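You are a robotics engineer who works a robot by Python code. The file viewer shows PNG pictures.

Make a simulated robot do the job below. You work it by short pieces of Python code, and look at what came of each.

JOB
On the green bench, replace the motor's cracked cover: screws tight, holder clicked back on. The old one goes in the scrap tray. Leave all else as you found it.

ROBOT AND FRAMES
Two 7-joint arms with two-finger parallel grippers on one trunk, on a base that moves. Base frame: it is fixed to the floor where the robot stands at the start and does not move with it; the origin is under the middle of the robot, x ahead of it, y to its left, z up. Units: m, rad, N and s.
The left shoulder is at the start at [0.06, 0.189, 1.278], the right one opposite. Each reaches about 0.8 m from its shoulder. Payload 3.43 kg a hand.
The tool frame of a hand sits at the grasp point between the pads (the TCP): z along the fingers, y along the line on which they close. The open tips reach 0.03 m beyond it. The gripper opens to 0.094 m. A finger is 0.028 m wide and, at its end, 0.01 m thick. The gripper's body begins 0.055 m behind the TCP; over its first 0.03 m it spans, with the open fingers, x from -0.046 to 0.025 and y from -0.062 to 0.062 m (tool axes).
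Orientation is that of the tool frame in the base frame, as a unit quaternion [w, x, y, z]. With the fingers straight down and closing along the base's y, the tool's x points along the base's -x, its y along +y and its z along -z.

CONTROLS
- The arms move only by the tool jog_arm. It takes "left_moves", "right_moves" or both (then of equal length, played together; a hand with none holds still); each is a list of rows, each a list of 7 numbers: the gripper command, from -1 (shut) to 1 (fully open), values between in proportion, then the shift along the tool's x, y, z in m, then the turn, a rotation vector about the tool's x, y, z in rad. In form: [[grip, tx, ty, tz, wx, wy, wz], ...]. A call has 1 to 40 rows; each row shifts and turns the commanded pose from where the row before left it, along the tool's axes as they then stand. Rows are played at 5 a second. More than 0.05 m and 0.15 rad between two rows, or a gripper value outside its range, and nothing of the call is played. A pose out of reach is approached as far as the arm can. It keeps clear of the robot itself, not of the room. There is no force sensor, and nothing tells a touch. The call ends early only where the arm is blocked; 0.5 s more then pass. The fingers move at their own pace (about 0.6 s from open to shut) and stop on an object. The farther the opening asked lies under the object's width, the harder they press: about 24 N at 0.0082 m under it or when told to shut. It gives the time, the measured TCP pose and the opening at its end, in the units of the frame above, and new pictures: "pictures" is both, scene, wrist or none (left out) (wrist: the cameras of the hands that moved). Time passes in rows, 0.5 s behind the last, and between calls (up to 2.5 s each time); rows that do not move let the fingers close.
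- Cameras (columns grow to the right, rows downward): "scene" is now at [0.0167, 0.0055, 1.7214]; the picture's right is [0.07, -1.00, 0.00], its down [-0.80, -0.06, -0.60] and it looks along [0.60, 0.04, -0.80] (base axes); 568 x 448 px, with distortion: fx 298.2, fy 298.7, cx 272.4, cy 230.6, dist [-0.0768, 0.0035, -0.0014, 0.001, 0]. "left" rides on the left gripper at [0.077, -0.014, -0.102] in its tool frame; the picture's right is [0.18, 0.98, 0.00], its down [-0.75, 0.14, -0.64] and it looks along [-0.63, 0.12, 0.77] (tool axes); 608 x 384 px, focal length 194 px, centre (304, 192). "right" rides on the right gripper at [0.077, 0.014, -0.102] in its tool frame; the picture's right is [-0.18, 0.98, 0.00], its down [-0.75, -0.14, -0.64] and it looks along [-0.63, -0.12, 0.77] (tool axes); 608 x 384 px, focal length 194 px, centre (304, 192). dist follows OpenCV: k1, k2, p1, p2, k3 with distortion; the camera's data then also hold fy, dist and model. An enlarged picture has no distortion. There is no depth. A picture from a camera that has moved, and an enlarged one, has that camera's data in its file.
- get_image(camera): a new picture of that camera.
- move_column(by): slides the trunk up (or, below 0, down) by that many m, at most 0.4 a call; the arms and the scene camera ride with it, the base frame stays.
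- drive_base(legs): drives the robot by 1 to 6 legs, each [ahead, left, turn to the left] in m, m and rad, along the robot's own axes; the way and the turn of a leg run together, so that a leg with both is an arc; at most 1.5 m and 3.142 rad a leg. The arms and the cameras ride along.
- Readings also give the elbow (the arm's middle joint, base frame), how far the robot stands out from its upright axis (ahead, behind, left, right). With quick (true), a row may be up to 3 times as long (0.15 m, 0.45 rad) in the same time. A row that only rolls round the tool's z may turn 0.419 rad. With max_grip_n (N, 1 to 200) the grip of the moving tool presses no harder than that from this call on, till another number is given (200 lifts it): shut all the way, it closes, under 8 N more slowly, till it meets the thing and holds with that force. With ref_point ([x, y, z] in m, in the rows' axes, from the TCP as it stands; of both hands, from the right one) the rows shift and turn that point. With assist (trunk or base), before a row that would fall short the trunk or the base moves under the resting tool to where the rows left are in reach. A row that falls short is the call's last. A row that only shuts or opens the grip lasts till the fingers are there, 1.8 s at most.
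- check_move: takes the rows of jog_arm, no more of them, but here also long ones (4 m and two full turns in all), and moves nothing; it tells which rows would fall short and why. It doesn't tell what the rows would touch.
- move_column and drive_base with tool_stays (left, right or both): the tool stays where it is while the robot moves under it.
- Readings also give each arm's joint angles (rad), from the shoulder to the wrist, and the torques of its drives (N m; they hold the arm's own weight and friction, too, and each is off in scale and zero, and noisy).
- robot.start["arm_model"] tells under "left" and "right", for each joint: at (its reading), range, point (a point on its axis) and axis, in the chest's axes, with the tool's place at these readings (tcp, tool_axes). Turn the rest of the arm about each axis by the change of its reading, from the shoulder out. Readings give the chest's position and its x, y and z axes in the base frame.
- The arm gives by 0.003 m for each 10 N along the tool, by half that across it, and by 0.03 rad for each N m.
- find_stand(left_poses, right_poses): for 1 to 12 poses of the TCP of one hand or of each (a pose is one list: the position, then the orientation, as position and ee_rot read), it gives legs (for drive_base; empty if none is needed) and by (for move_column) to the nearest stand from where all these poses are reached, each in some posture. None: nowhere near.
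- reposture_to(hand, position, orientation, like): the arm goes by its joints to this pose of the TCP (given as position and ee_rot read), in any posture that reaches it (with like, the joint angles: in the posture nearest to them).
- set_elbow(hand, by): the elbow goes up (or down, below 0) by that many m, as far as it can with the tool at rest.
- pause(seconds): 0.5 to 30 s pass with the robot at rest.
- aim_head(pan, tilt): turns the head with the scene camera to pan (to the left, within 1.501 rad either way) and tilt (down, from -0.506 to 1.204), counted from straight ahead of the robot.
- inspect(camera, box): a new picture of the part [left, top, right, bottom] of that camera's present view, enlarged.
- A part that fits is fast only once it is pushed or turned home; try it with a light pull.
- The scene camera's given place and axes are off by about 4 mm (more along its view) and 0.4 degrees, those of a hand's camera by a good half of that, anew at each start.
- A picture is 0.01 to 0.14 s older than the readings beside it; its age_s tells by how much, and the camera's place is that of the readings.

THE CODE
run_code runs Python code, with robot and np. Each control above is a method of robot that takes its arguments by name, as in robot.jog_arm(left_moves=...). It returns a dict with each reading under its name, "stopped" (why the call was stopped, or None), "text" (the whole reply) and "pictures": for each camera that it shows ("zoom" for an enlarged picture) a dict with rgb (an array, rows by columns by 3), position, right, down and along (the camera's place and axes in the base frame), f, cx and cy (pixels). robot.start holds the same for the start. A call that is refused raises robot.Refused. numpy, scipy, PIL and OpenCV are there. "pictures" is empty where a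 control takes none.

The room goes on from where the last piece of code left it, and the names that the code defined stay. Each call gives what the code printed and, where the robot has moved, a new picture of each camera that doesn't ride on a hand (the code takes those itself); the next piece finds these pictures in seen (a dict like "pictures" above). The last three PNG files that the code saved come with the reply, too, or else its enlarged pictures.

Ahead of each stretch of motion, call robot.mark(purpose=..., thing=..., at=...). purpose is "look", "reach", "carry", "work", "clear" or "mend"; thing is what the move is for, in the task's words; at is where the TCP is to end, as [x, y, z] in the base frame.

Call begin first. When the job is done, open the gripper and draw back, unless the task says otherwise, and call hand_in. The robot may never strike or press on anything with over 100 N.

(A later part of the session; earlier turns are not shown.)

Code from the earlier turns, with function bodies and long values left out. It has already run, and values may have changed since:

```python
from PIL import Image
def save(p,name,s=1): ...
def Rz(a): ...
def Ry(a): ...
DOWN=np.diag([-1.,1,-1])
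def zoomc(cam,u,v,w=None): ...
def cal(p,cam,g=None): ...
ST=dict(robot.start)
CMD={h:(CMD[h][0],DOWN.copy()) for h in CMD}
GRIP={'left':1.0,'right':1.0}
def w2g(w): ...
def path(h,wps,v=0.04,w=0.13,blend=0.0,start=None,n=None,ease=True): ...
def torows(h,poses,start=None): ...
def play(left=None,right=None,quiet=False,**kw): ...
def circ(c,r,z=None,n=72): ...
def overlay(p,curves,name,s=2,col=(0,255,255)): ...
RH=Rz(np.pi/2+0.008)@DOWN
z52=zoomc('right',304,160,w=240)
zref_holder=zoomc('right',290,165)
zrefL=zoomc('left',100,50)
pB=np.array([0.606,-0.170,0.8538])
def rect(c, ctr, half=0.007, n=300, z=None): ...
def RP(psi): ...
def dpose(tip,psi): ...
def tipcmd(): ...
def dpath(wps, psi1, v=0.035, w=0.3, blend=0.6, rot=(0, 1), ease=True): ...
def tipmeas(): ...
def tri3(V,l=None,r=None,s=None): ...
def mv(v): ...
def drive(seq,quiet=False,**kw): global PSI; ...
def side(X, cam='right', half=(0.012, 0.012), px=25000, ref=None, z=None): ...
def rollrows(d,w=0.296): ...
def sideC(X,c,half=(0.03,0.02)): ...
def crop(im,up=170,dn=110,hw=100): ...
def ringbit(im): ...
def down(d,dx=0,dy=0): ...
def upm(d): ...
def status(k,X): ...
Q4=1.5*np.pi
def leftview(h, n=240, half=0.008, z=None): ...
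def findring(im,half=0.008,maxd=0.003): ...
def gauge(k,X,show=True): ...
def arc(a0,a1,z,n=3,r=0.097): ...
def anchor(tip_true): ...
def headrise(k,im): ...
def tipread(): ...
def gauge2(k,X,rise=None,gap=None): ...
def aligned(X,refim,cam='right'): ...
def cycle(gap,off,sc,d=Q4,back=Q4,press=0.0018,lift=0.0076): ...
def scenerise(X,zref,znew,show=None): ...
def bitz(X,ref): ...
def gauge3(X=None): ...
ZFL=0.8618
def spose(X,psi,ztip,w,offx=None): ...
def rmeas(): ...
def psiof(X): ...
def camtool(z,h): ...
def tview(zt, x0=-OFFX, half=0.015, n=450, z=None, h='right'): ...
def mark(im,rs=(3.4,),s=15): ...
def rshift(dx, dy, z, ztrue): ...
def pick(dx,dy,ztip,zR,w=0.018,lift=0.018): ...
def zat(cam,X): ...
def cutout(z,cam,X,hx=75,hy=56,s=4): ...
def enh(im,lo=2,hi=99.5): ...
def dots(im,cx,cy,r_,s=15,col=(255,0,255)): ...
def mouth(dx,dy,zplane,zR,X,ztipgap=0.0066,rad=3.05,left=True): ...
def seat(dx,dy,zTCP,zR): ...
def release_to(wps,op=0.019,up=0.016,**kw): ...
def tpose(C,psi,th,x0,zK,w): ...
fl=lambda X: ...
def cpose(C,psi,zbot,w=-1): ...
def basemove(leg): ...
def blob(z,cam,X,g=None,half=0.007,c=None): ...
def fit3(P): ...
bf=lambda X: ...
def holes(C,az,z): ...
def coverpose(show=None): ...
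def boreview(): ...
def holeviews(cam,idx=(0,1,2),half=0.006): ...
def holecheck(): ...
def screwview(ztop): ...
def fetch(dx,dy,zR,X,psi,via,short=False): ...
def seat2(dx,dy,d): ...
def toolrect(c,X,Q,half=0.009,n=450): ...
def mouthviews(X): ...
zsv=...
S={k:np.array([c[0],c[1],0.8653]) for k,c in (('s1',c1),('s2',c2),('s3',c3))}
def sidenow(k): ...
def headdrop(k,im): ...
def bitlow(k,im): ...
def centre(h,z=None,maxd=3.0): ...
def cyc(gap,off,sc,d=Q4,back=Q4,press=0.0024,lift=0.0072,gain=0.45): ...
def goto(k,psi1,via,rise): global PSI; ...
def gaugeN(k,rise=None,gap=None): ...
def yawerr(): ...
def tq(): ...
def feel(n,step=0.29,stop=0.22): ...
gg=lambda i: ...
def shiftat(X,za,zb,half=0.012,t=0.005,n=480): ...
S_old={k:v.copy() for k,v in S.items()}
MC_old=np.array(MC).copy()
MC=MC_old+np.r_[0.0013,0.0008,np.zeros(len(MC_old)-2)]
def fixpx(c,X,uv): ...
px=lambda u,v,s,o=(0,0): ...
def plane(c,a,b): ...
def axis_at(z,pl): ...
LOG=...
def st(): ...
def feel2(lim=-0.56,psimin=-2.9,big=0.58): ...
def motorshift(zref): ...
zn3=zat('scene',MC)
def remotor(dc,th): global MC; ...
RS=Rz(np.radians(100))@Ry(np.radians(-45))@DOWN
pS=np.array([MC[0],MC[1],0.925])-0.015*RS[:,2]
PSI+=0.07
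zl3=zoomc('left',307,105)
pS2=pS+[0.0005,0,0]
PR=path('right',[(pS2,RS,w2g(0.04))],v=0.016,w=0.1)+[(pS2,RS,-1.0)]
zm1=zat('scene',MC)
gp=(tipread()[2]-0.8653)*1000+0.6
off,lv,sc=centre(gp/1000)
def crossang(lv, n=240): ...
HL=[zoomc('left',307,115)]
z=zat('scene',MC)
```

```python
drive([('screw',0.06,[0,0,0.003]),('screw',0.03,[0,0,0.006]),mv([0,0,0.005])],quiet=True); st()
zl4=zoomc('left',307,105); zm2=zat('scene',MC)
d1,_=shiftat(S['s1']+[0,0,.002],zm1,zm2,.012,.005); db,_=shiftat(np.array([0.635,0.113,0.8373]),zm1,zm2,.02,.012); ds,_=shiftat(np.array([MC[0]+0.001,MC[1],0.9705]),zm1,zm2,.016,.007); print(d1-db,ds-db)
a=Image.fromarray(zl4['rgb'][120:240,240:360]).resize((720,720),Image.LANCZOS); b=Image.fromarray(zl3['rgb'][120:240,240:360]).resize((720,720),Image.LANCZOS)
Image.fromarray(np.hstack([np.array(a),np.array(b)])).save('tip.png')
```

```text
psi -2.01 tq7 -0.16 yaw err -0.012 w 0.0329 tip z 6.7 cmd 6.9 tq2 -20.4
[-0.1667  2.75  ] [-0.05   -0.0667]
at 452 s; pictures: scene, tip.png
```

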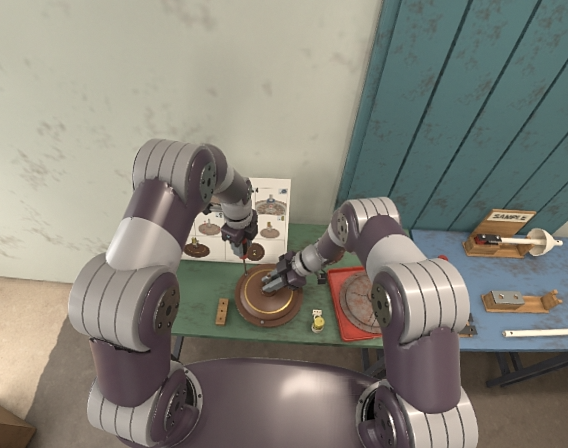

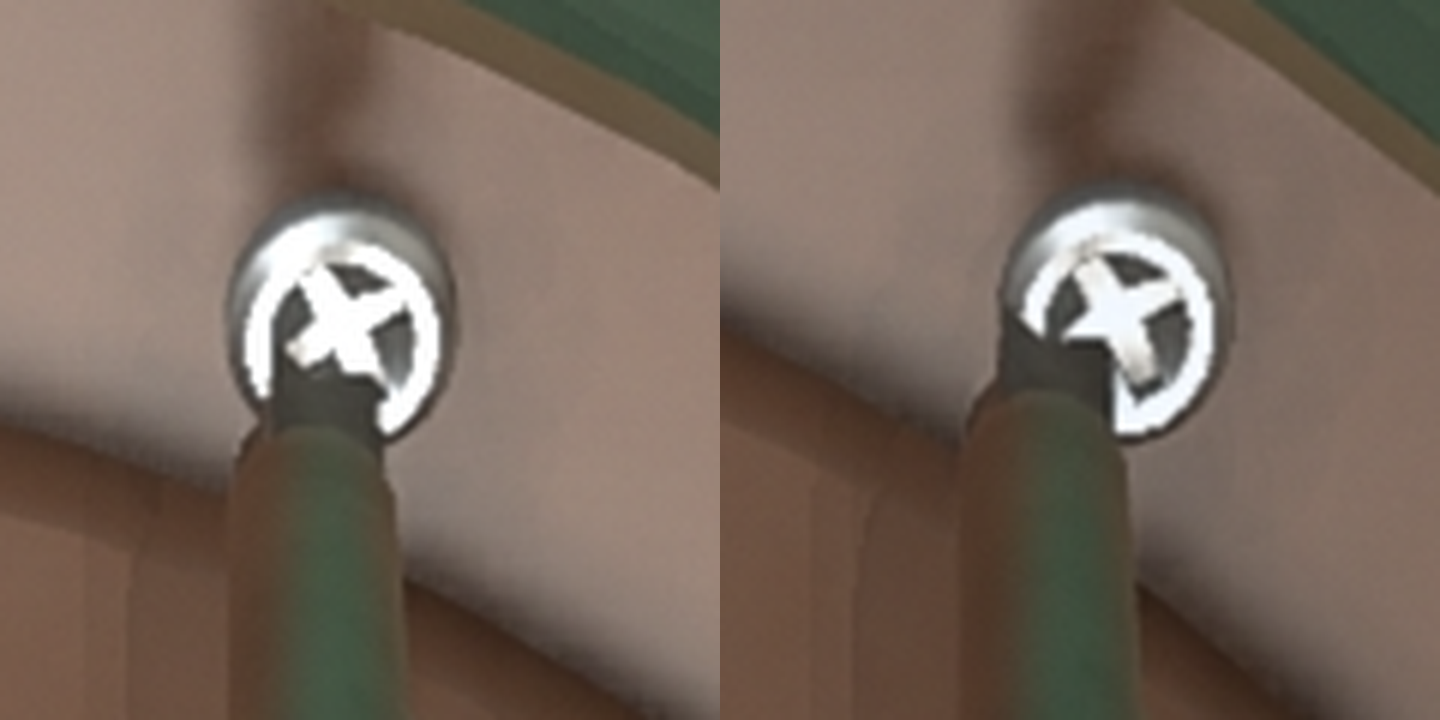

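```python
TIP=np.array([0.0004,0.0001,0.1728]); TIPC=np.array([0.0005,0.0000,0.1736])
remotor(np.array([0.,0.]),-0.028); print(S)
anchor(tipread())
P=dpath([tipcmd()+[0,0,0.012]]+arc(75,150,0.895,3,r=0.104)+[S['s1']+[0,0,0.024],S['s1']+[0,0,0.00235+0.0045]],2.27,rot=(0.0,0.9),w=0.36)
txt=robot.check_move(left_moves=torows('left',P))['text']; print(txt[:300],len(P))
def gauge1(k,rise):
    gp=(tipread()[2]-0.8653)*1000+0.6-rise; off,lv,sc=centre(np.clip(gp,0,7)/1000)
    print(k,'gap %.2f off'%gp,(off[:2]*1000).round(2),'sc %.1f psi %.2f'%(sc,PSI),'t',ST['t']); LOG.append(lv); return rise,gp,off,sc
if 'every row' in txt:
    robot.mark(purpose='reach',thing='screw',at=list(map(float,P[-1][0]))); play(left=P,quick=True); PSI=2.27
    LOG=[]; g=gauge1('s1',2.35); Image.fromarray(np.hstack(LOG)).resize((600,600)).save('g.png'); save(zoomc('left',307,105),'tip.png',2)
    zr5=zat('right',S['s1']+[0,0,0.005]); save(zr5,'r3.png',2)
```

```text
{'s1': array([ 0.5763, -0.0069,  0.8653]), 's2': array([0.7307, 0.0589, 0.8653]), 's3': array([ 0.7109, -0.108 ,  0.8653])}
every row is in reach 15
left pos [ 0.5763 -0.0079  1.0441] err mm [ 0.2 -1.3 -0.8] rot err mrad [  1.8  -0.8 -12.8] w 0.0329 q [-0.476, 0.187, 0.757, 1.899, -0.007, 0.298, 2.74] tq [-0.74, -14.31, -6.11, -2.24, -0.21, 0.13, -0.02]
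t 455.8 chest [0.2566, -0.0622, 1.276]
s1 gap 4.27 off [1.99 2.24] sc 2.5 psi 2.27 t 455.8
at 456 s; pictures: scene, g.png, tip.png, r3.png
```

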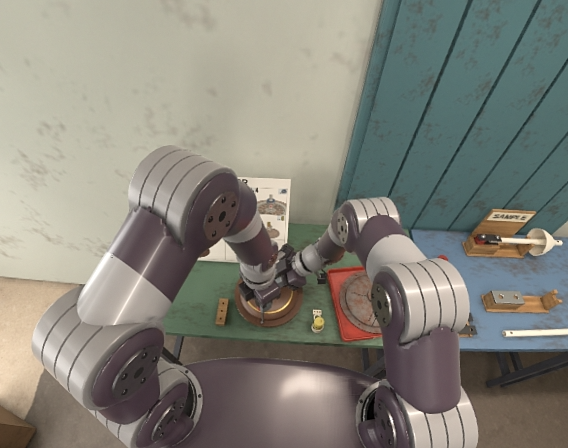

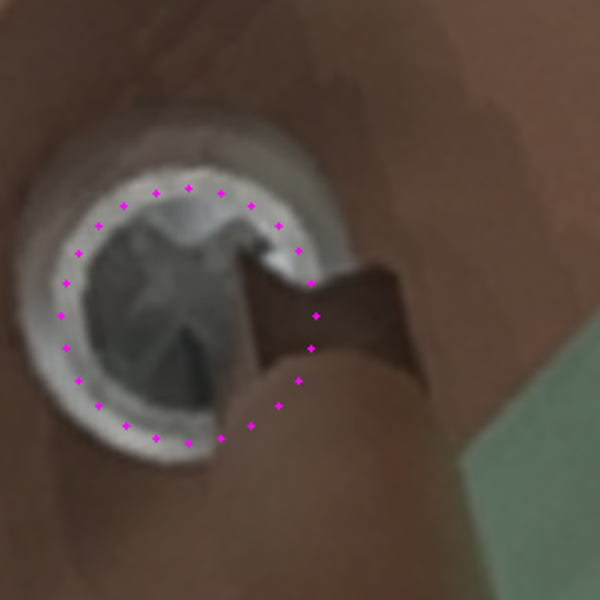

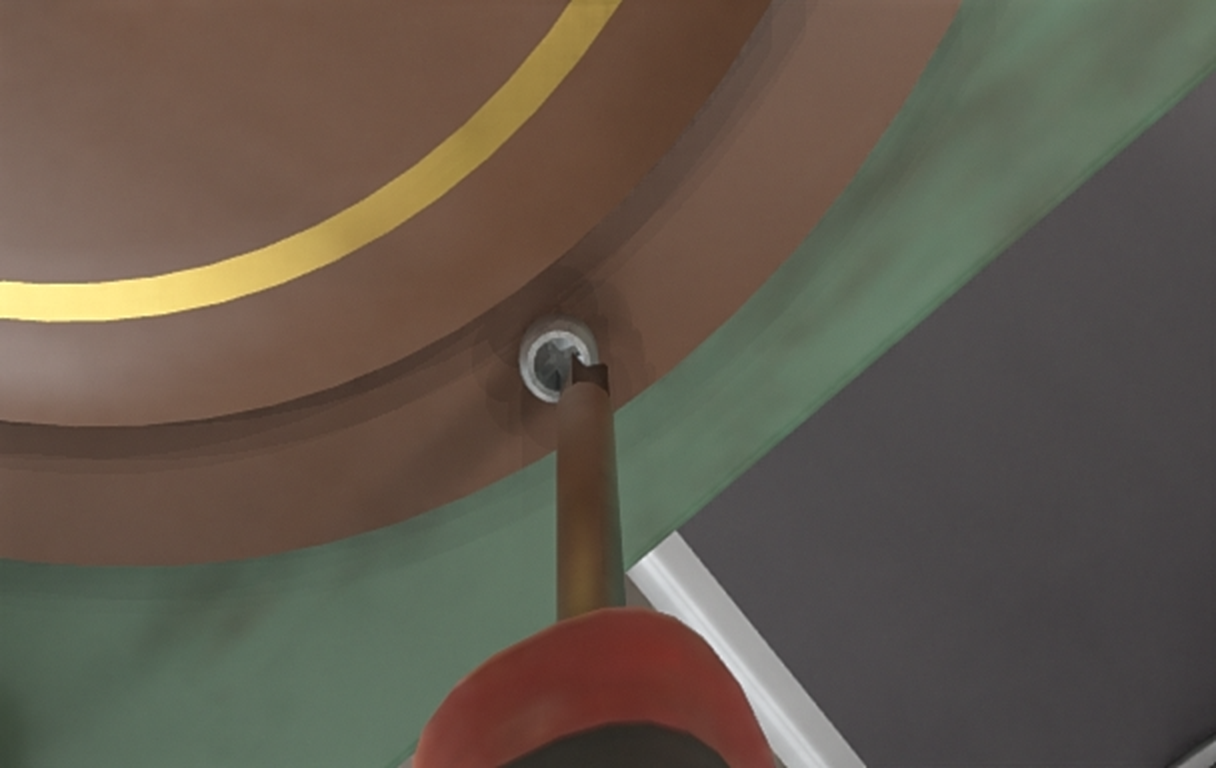

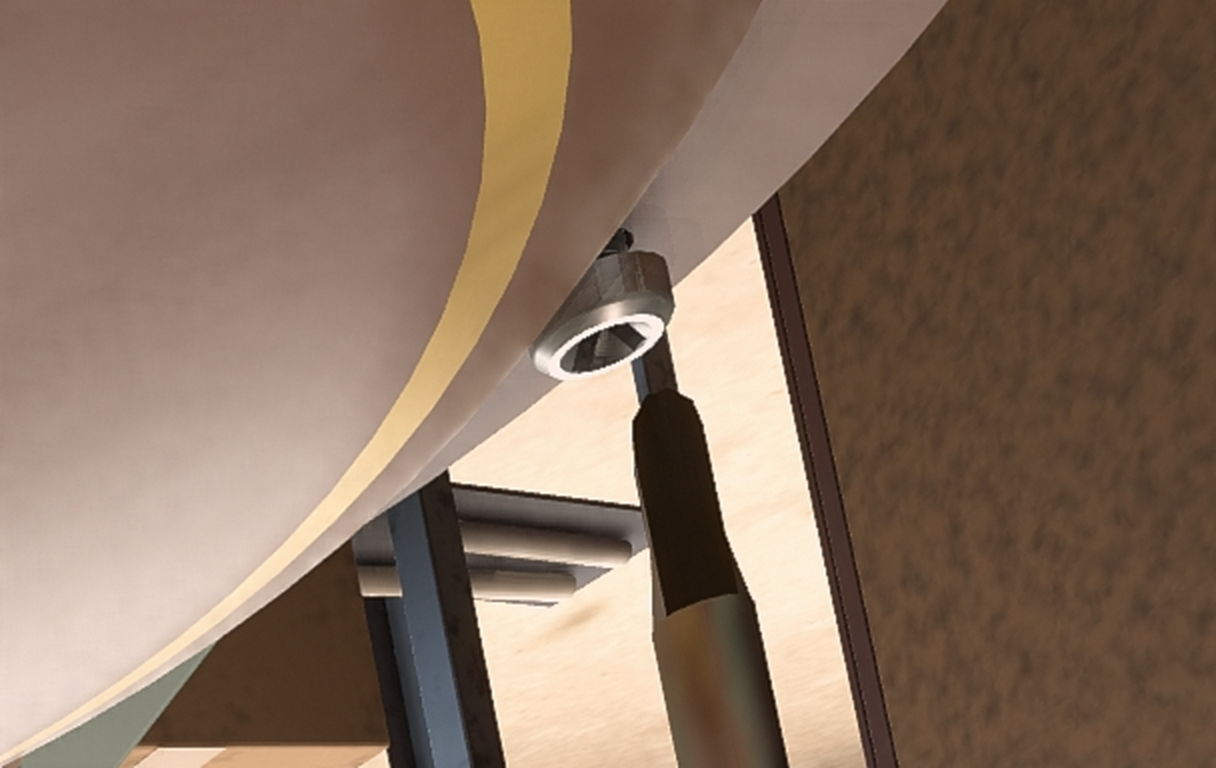

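```python
robot.mark(purpose='work',thing='screw',at=list(map(float,dpose(S['s1'],PSI)[0])))
rs,gap,off,sc=g
drive([mv([off[0]*0.8,off[1]*0.8,-0.0015]),mv([0,0,-(gap/1000-0.001)]),mv([0,0,-0.0017-0.0032]),('roll',-4.77)]+upm(0.0080),quiet=True)
rise1=2.35-0.58
g=gauge1('s1',rise1)
RZ=[zr5,zat('right',S['s1']+[0,0,0.005])]
def showR():
    Image.fromarray(np.hstack([z['rgb'][60:300,200:420] for z in RZ[-3:]])).resize((440*len(RZ[-3:]),480),Image.LANCZOS).save('r3.png')
    Image.fromarray(np.hstack(LOG[-3:])).resize((400*len(LOG[-3:]),400)).save('g.png')
showR()
```

```text
s1 gap 4.21 off [ 0.38 -0.67] sc 3.2 psi -2.50 t 460.8
at 461 s; pictures: scene, r3.png, g.png
```

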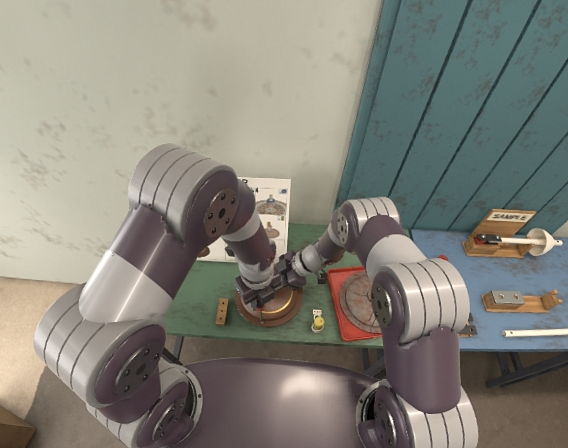

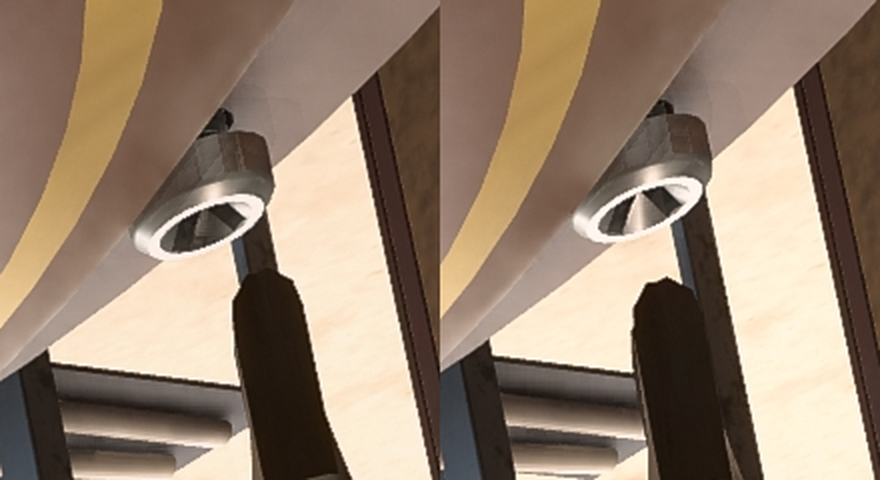

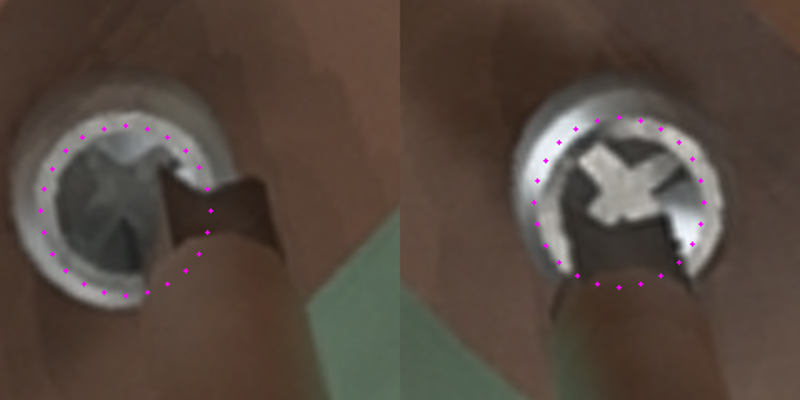

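```python
for i in range(2):
    rs,gap,off,sc=g
    cyc(gap,off,sc,press=0.0032,lift=0.0080,gain=0.4)
    rise1-=0.58; g=gauge1('s1',rise1); RZ.append(zat('right',S['s1']+[0,0,0.005]))
    if g[3]<1.5 or np.linalg.norm(g[2])>0.0025: break
showR()
```

```text
s1 gap 2.84 off [-0.86 -0.69] sc 3.3 psi -2.50 t 468.9
s1 gap 4.09 off [ 1.27 -0.09] sc 3.3 psi -2.50 t 476.9
at 477 s; pictures: scene, r3.png, g.png
```

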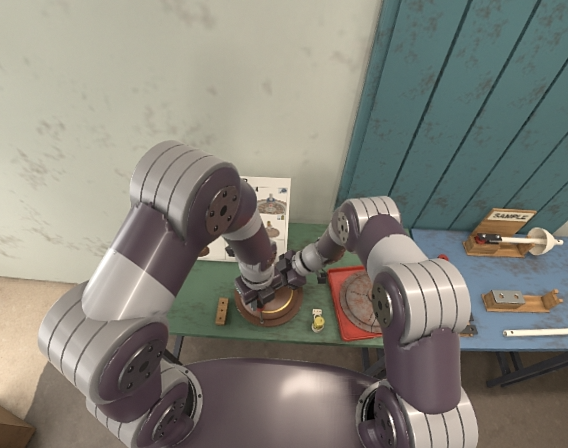

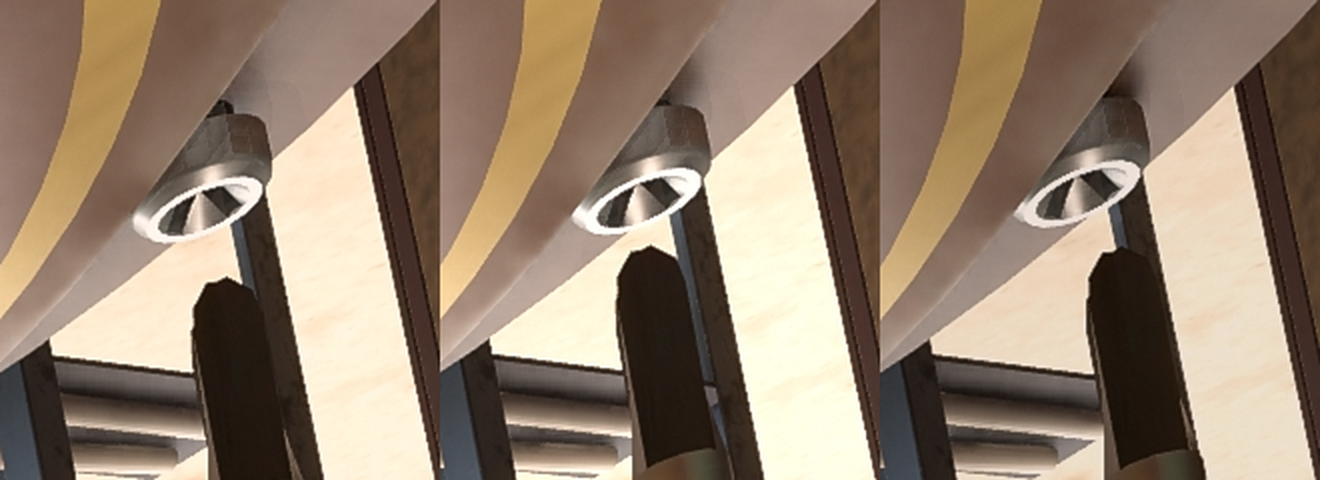

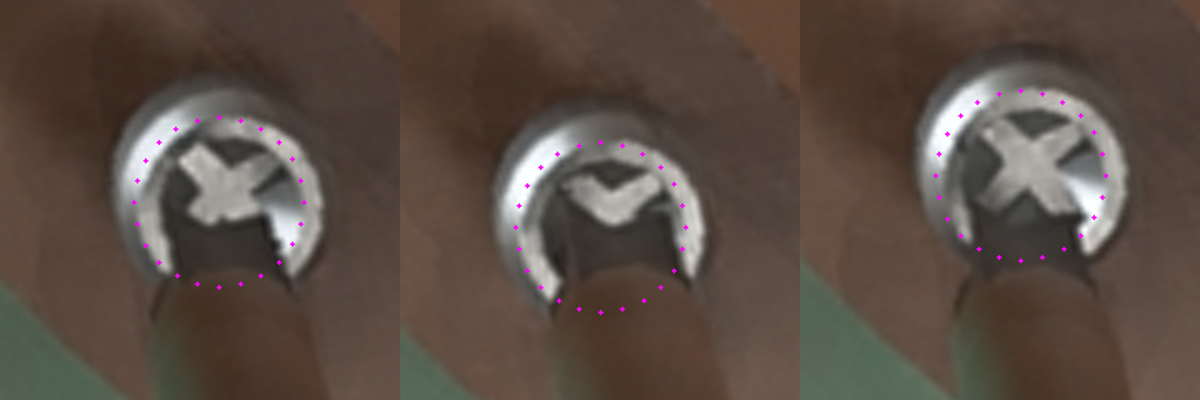

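```python
rs,gap,off,sc=g
cyc(gap,off,sc,press=0.0032,lift=0,gain=0.4); st(); t4=tq()
drive(upm(0.0080)+[('roll',Q4+0.05)],quiet=True)
rise1=0.05; g=gauge1('s1',rise1); RZ.append(zat('right',S['s1']+[0,0,0.005])); showR(); print((tipcmd()[2]-0.8653)*1000)
```

```text
psi -2.50 tq7 -0.28 yaw err -0.011 w 0.0328 tip z -4.3 cmd -6.2 tq2 -11.6
s1 gap 2.38 off [-0.63 -0.13] sc 2.2 psi 2.26 t 489.1
1.8425172978414617
at 489 s; pictures: scene, r3.png, g.png
```

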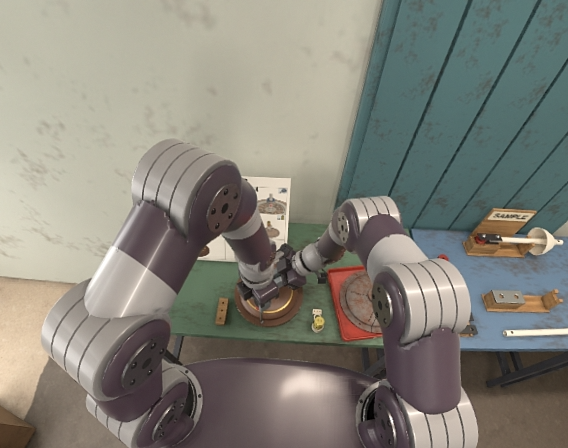

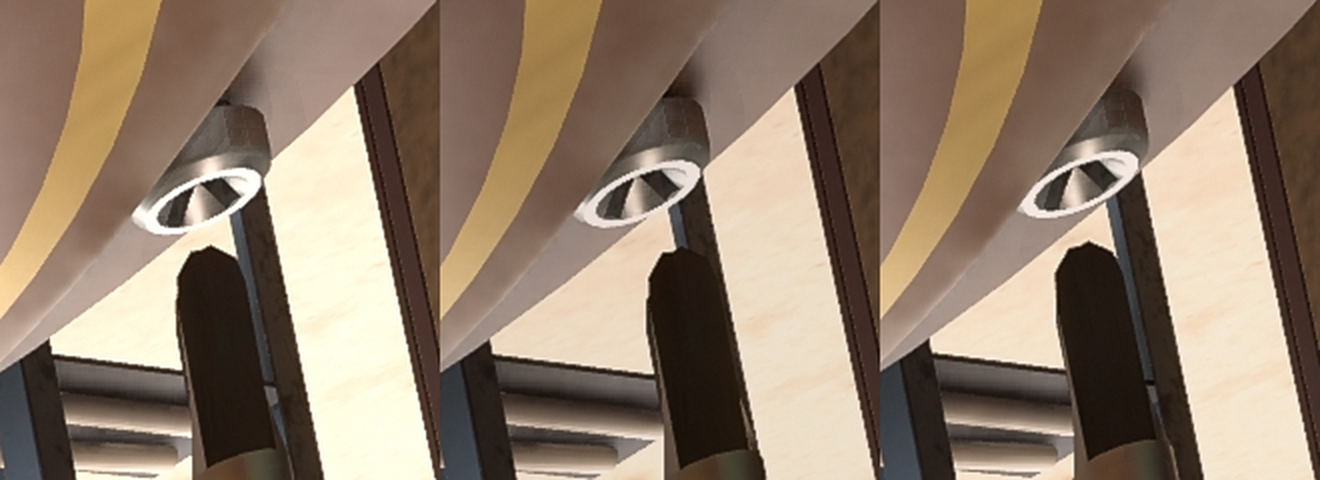

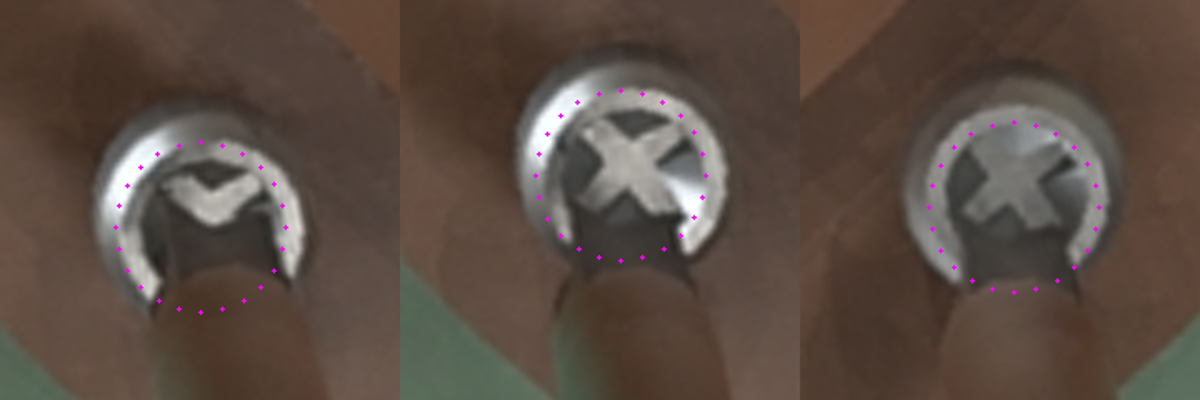

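```python
rs,gap,off,sc=g
zm3=zat('scene',MC)
drive([mv([off[0]*0.6,off[1]*0.6,-0.004]),mv([0,0,-0.003]),('screw',-0.10,[0,0,-0.0025]),('screw',-0.25,[0,0,0]),('screw',-0.2,[0,0,0])],quiet=True); st()
HL=[zoomc('left',307,115)]; RZ=[zat('right',S['s1']+[0,0,0.005])]
for i in range(8):
    d=0.25 if tq()>-0.45 else (0.16 if tq()>-0.6 else 0.11)
    drive([('screw',-d,[0,0,0])],quiet=True); st(); HL.append(zoomc('left',307,115)); RZ.append(zat('right',S['s1']+[0,0,0.005]))
    if tq()<-0.72 or i>=4: break
Image.fromarray(np.hstack([h['rgb'][60:,190:420] for h in HL])).resize((300*len(HL),422),Image.LANCZOS).save('tip.png')
Image.fromarray(np.hstack([z['rgb'][60:300,200:420] for z in RZ])).resize((300*len(RZ),327),Image.LANCZOS).save('r3.png')
```

```text
psi 1.71 tq7 -0.16 yaw err -0.013 w 0.0327 tip z -4.3 cmd -7.7 tq2 -10.8
psi 1.46 tq7 -0.10 yaw err -0.010 w 0.0329 tip z -4.9 cmd -7.7 tq2 -10.2
psi 1.21 tq7 -0.14 yaw err -0.007 w 0.0329 tip z -4.5 cmd -7.7 tq2 -10.3
psi 0.96 tq7 -0.10 yaw err -0.006 w 0.0330 tip z -5.5 cmd -7.7 tq2 -10.1
psi 0.71 tq7 -0.37 yaw err -0.004 w 0.0330 tip z -4.6 cmd -7.7 tq2 -9.5
psi 0.46 tq7 -0.31 yaw err 0.004 w 0.0330 tip z -4.0 cmd -7.7 tq2 -10.6
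at 494 s; pictures: scene, tip.png, r3.png
```

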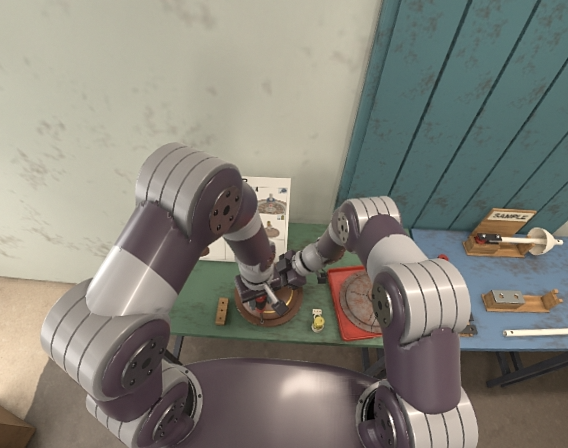

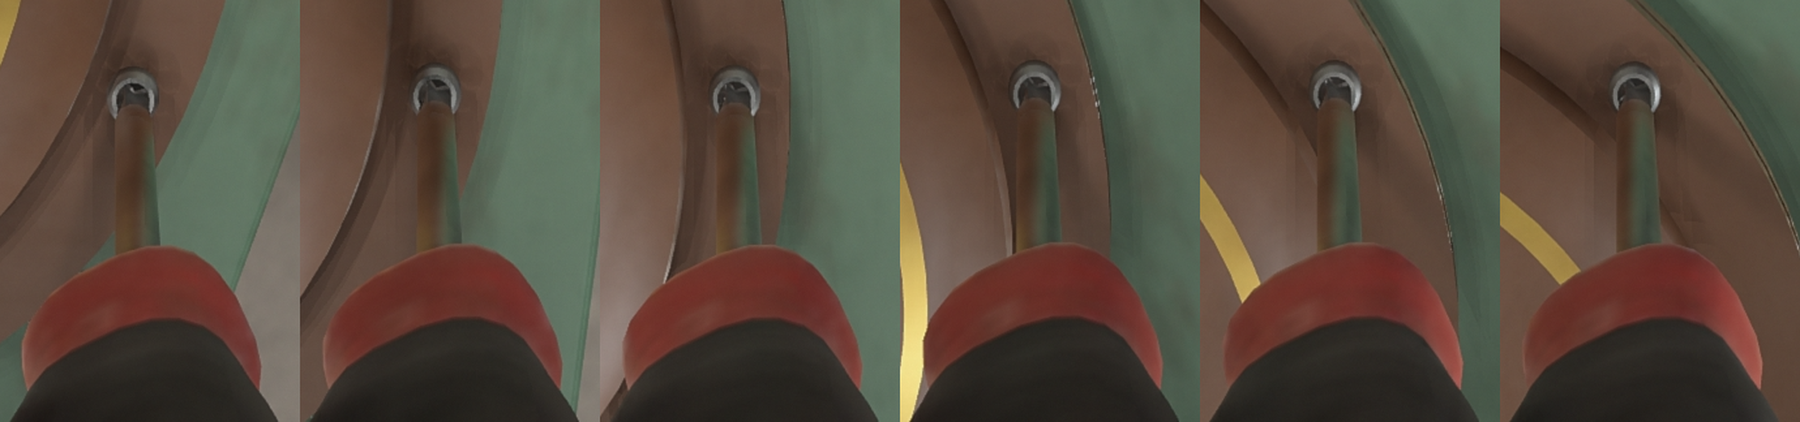

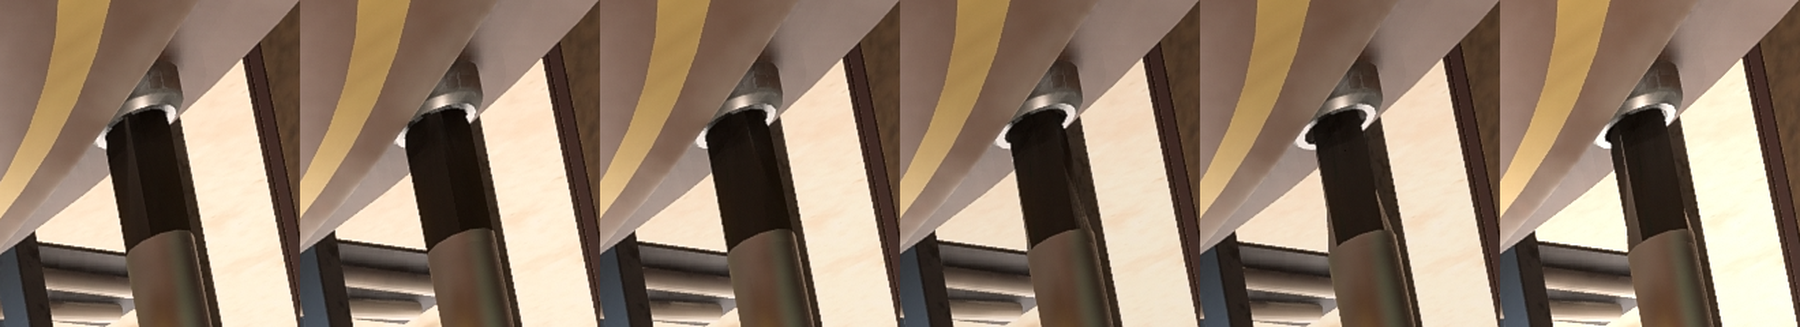

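```python
HL=[zoomc('left',307,115)]; RZ=[zat('right',S['s1']+[0,0,0.005])]
for i in range(8):
    d=0.29 if tq()>-0.45 else (0.2 if tq()>-0.6 else 0.12)
    drive([('screw',-d,[0,0,0])],quiet=True); st(); HL.append(zoomc('left',307,115)); RZ.append(zat('right',S['s1']+[0,0,0.005]))
    if tq()<-0.70 or i>=4: break
Image.fromarray(np.hstack([h['rgb'][60:,190:420] for h in HL])).resize((300*len(HL),422),Image.LANCZOS).save('tip.png')
Image.fromarray(np.hstack([z['rgb'][60:300,200:420] for z in RZ])).resize((300*len(RZ),327),Image.LANCZOS).save('r3.png')
```

```text
psi 0.17 tq7 -0.36 yaw err 0.004 w 0.0330 tip z -5.8 cmd -7.7 tq2 -10.6
psi -0.12 tq7 -0.64 yaw err 0.014 w 0.0330 tip z -5.9 cmd -7.7 tq2 -10.5
psi -0.24 tq7 -0.68 yaw err 0.011 w 0.0330 tip z -6.4 cmd -7.7 tq2 -10.2
psi -0.36 tq7 -0.77 yaw err 0.008 w 0.0330 tip z -5.7 cmd -7.7 tq2 -11.5
at 496 s; pictures: scene, tip.png, r3.png
```

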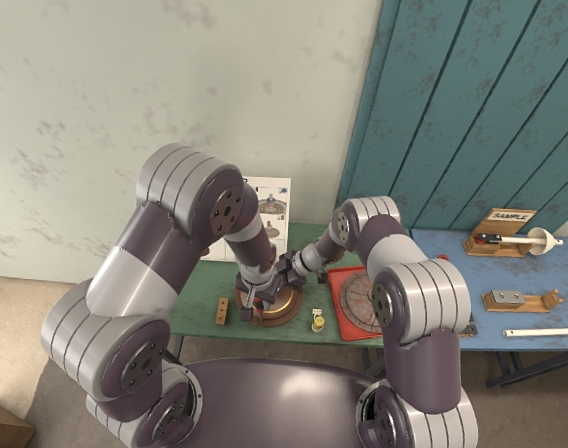

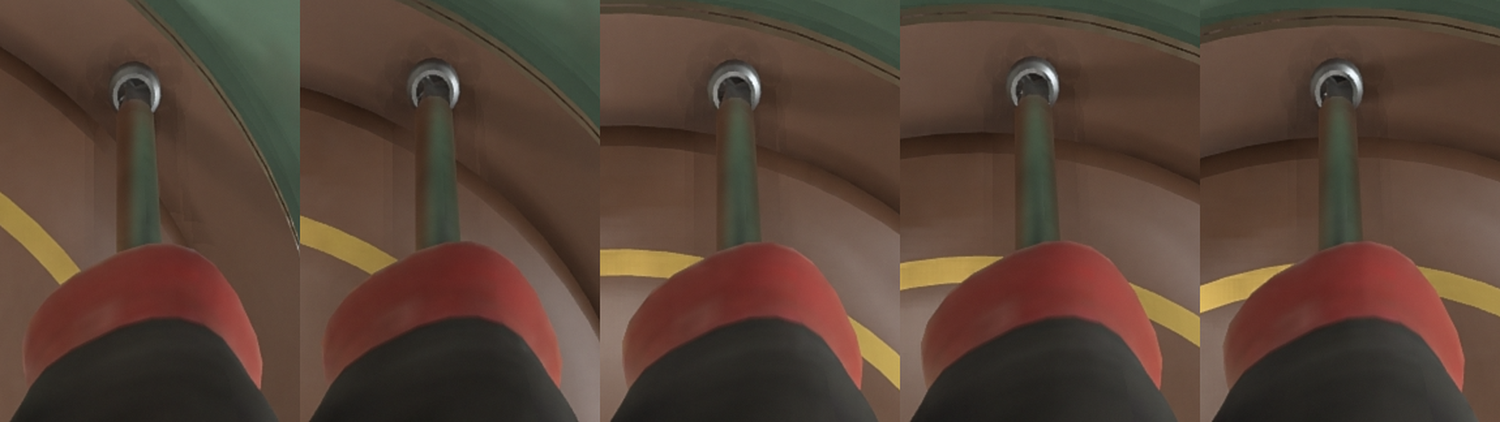

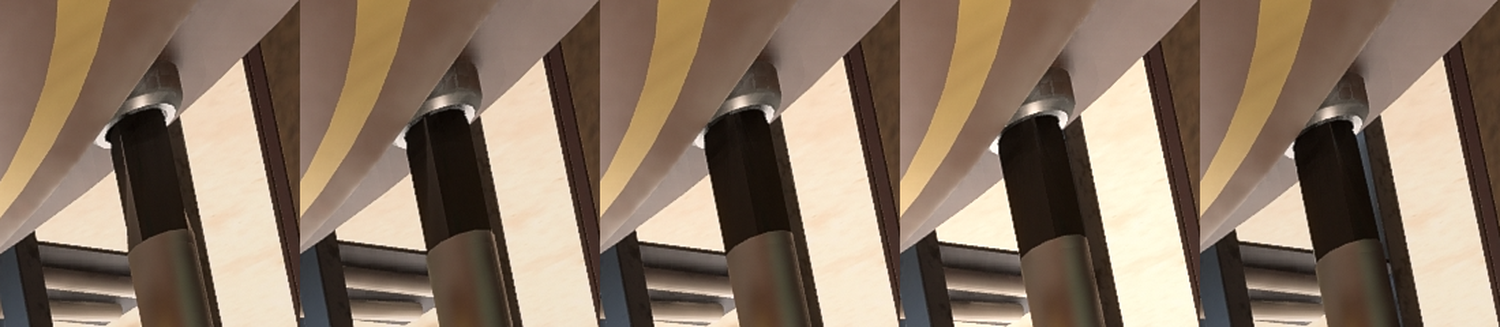

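```python
robot.mark(purpose='clear',thing='screw',at=list(map(float,CMD['left'][0]+[0,0,0.016])))
drive([('screw',0.06,[0,0,0.003]),('screw',0.03,[0,0,0.006]),mv([0,0,0.007])],quiet=True); st()
zl5=zoomc('left',307,105); zr6=zat('right',S['s1']+[0,0,0.005])
a=Image.fromarray(zl5['rgb'][120:240,240:360]).resize((600,600),Image.LANCZOS); b=Image.fromarray(zr6['rgb'][60:300,190:430]).resize((600,600),Image.LANCZOS)
Image.fromarray(np.hstack([np.array(a),np.array(b)])).save('tip.png')
zh=zat('scene',np.array([0.61,-0.17,0.85])); c=cal(zh,'scene')
overlay(c,[circ([0.606+0.0098,-0.170,0.822],0.011),np.array([[0.606-0.0339,-0.19,0.822],[0.606-0.0339,-0.15,0.822]]),np.array([[0.606+0.0339,-0.19,0.822],[0.606+0.0339,-0.15,0.822]])],'s3.png')
Image.fromarray(np.hstack([z52['rgb'],zref_holder['rgb']])).save('r3.png'); print(type(zrefL))
```

```text
psi -0.27 tq7 -0.16 yaw err -0.013 w 0.0330 tip z 7.6 cmd 8.3 tq2 -13.2
<class 'dict'>
at 497 s; pictures: scene, tip.png, s3.png, r3.png
```

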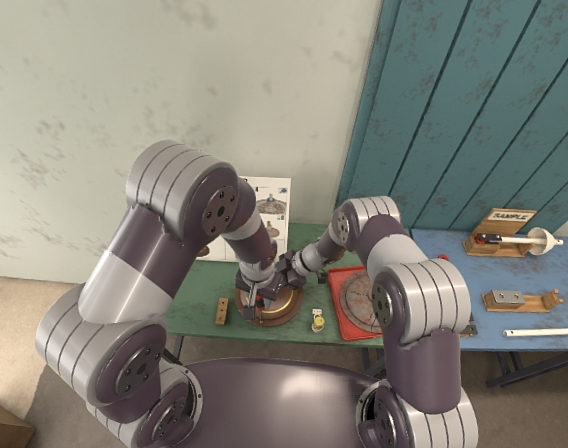

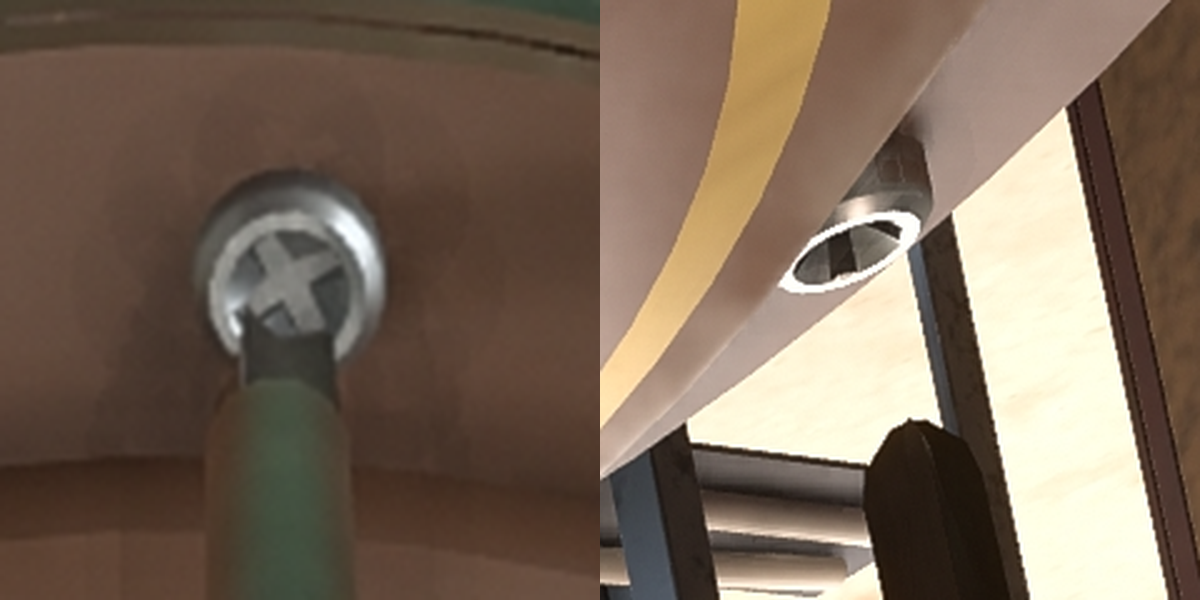

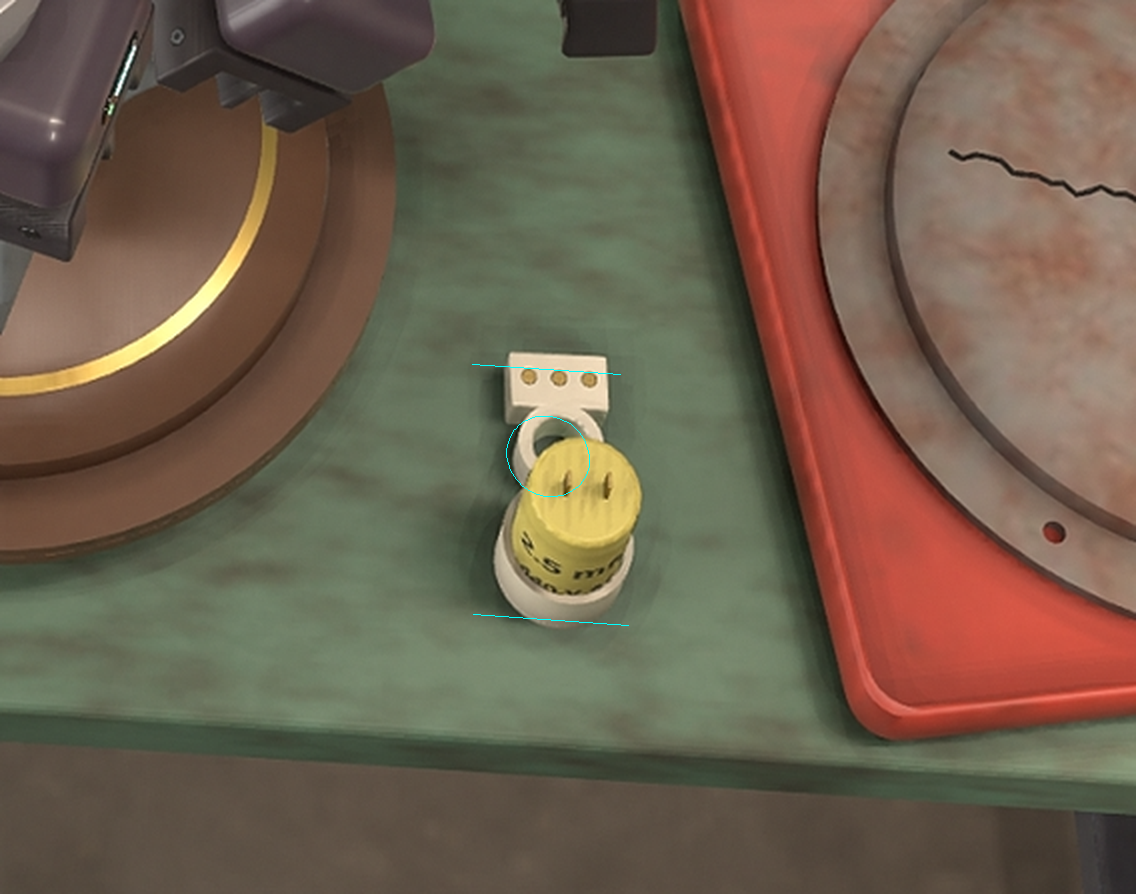

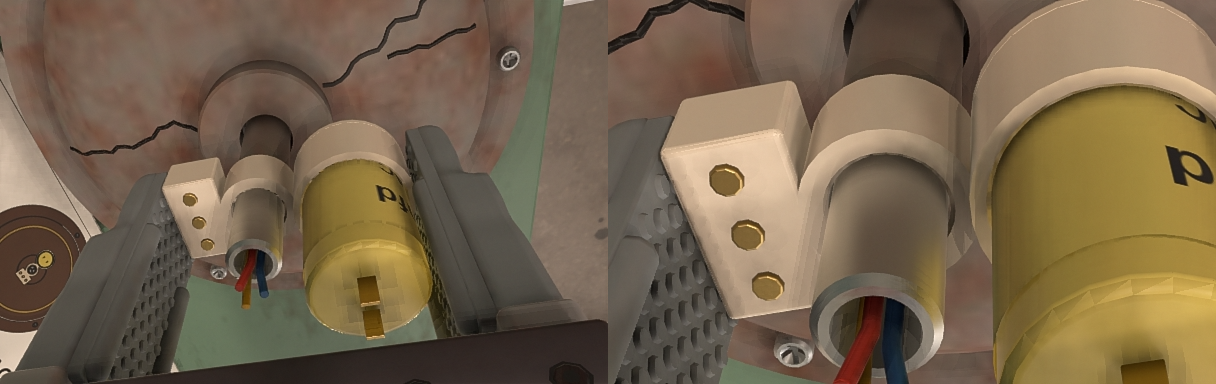

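```python
anchor(tipread())
PL=dpath([tipcmd()+[0,0,0.02],np.array([0.585,0.08,0.915]),np.array([0.646,0.196,0.916])],0.215,v=0.03,w=0.12,rot=(0.1,0.95))
p,Q=CMD['right']; g0=w2g(0.045); GRIP['right']=g0
preB=pB+[0,0,0.055]
PR=[(p,Q,g0),(p-0.006*Q[:,2],Q,g0)]+path('right',[(p-0.06*Q[:,2],Q,w2g(0.055)),(pB+[0.012,0.012,0.125],Rz(np.pi/2+0.03)@Ry(np.radians(-12))@DOWN,w2g(0.088)),(pB+[0,0,0.085],RH,None),(preB,RH,None)],v=0.032,w=0.12,blend=0.8,start=(p-0.006*Q[:,2],Q))
print(len(PL),len(PR))
n=max(len(PL),len(PR)); 
txt=robot.check_move(left_moves=torows('left',PL+[PL[-1]]*(n-len(PL))),right_moves=torows('right',PR+[PR[-1]]*(n-len(PR))))['text']; print(txt)
for P_,Q_,G_ in PR: print(P_.round(3),(P_+Q_@[0.077,0.014,-0.102]).round(3),(P_+Q_@[0,0,0.03]).round(3),round(G_,2))
```

```text
9 13
every row is in reach
[ 0.675 -0.029  0.936] [ 0.683 -0.156  0.953] [ 0.671 -0.008  0.914] -0.04
[ 0.676 -0.033  0.94 ] [ 0.684 -0.16   0.958] [ 0.672 -0.012  0.919] -0.04
[ 0.678 -0.044  0.95 ] [ 0.686 -0.171  0.968] [ 0.674 -0.023  0.929] 0.02
[ 0.68  -0.064  0.97 ] [ 0.688 -0.191  0.987] [ 0.676 -0.043  0.948] 0.13
[ 0.674 -0.082  0.978] [ 0.68  -0.208  1.005] [ 0.671 -0.063  0.955] 0.26
[ 0.662 -0.099  0.978] [ 0.664 -0.221  1.019] [ 0.659 -0.082  0.954] 0.4
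[ 0.65  -0.115  0.978] [ 0.648 -0.232  1.032] [ 0.648 -0.101  0.952] 0.53
[ 0.637 -0.132  0.979] [ 0.632 -0.242  1.045] [ 0.636 -0.121  0.951] 0.66
[ 0.625 -0.148  0.978] [ 0.616 -0.25   1.056] [ 0.625 -0.14   0.949] 0.8
[ 0.616 -0.16   0.969] [ 0.604 -0.253  1.057] [ 0.616 -0.155  0.939] 0.87
[ 0.609 -0.167  0.949] [ 0.597 -0.249  1.046] [ 0.609 -0.165  0.919] 0.87
[ 0.606 -0.17   0.924] [ 0.593 -0.247  1.026] [ 0.606 -0.17   0.894] 0.87
[ 0.606 -0.17   0.909] [ 0.593 -0.247  1.011] [ 0.606 -0.17   0.879] 0.87
at 497 s; pictures: scene
```

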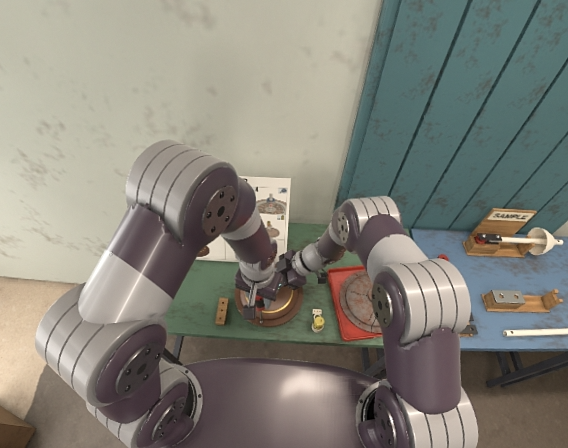

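```python
robot.mark(purpose='reach',thing='holder',at=list(map(float,pB)))
play(left=PL,right=PR); PSI=0.215
zb=zoomc('right',304,150,w=240); c=cal(zb,'right')
overlay(c,[circ([0.606+0.0098,-0.170,0.822+0.013],0.011),circ([0.606+0.0098,-0.170,0.822+0.013],0.0068),np.array([[0.606-0.0339,-0.19,0.822],[0.606-0.0339,-0.15,0.822]]),np.array([[0.606+0.0339,-0.19,0.822],[0.606+0.0339,-0.15,0.822]])],'r3.png')
zn4=zat('scene',MC); A=rect(cal(zsv,'scene'),[MC[0],MC[1],ZFL],half=0.135,n=700); B=rect(cal(zn4,'scene'),[MC[0],MC[1],ZFL],half=0.135,n=700)
Image.fromarray(np.hstack([A,B])).save('cmp.png')
for nm,X,hf,t in [('s1',S_old['s1'],.03,.005),('s2',S_old['s2'],.03,.005),('shaft',[MC_old[0]+0.001,MC_old[1],0.9705],.022,.009),('hub',[MC_old[0]-0.01,MC_old[1],0.897],.04,.028),('block',[0.635,0.113,0.8373],.02,.012)]:
    print(nm,*shiftat(np.array(X),zsv,zn4,hf,t))
```

```text
left pos [0.6465 0.1966 1.0874] err mm [ 0.1  0.6 -1.4] rot err mrad [  0.2  -2.  -10.7] w 0.033 q [0.211, 0.223, 0.599, 1.806, 0.0, 0.511, -0.01] tq [-0.61, -14.16, -6.56, -3.64, -0.12, 0.17, -0.05]
right pos [ 0.6072 -0.1672  0.9111] err mm [1.2 2.8 2.3] rot err mrad [-0.   8.5  0.5] w 0.0881 q [-0.279, 0.745, 0.635, 1.763, 0.878, 0.002, -2.176] tq [0.5, -13.18, -6.83, -0.96, -0.14, 0.04, -0.01]
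t 500.1 chest [0.2569, -0.0632, 1.2739]
s1 [-1.875 17.25 ] 0.87115335
s2 [ 8.625 -6.375] 0.8943396
shaft [-1.375  1.925] 0.9806222
hub [-1.8333  2.5   ] 0.8457959
block [ 0.0833 -0.0833] 0.8442962
at 500 s; pictures: scene, r3.png, cmp.png
```

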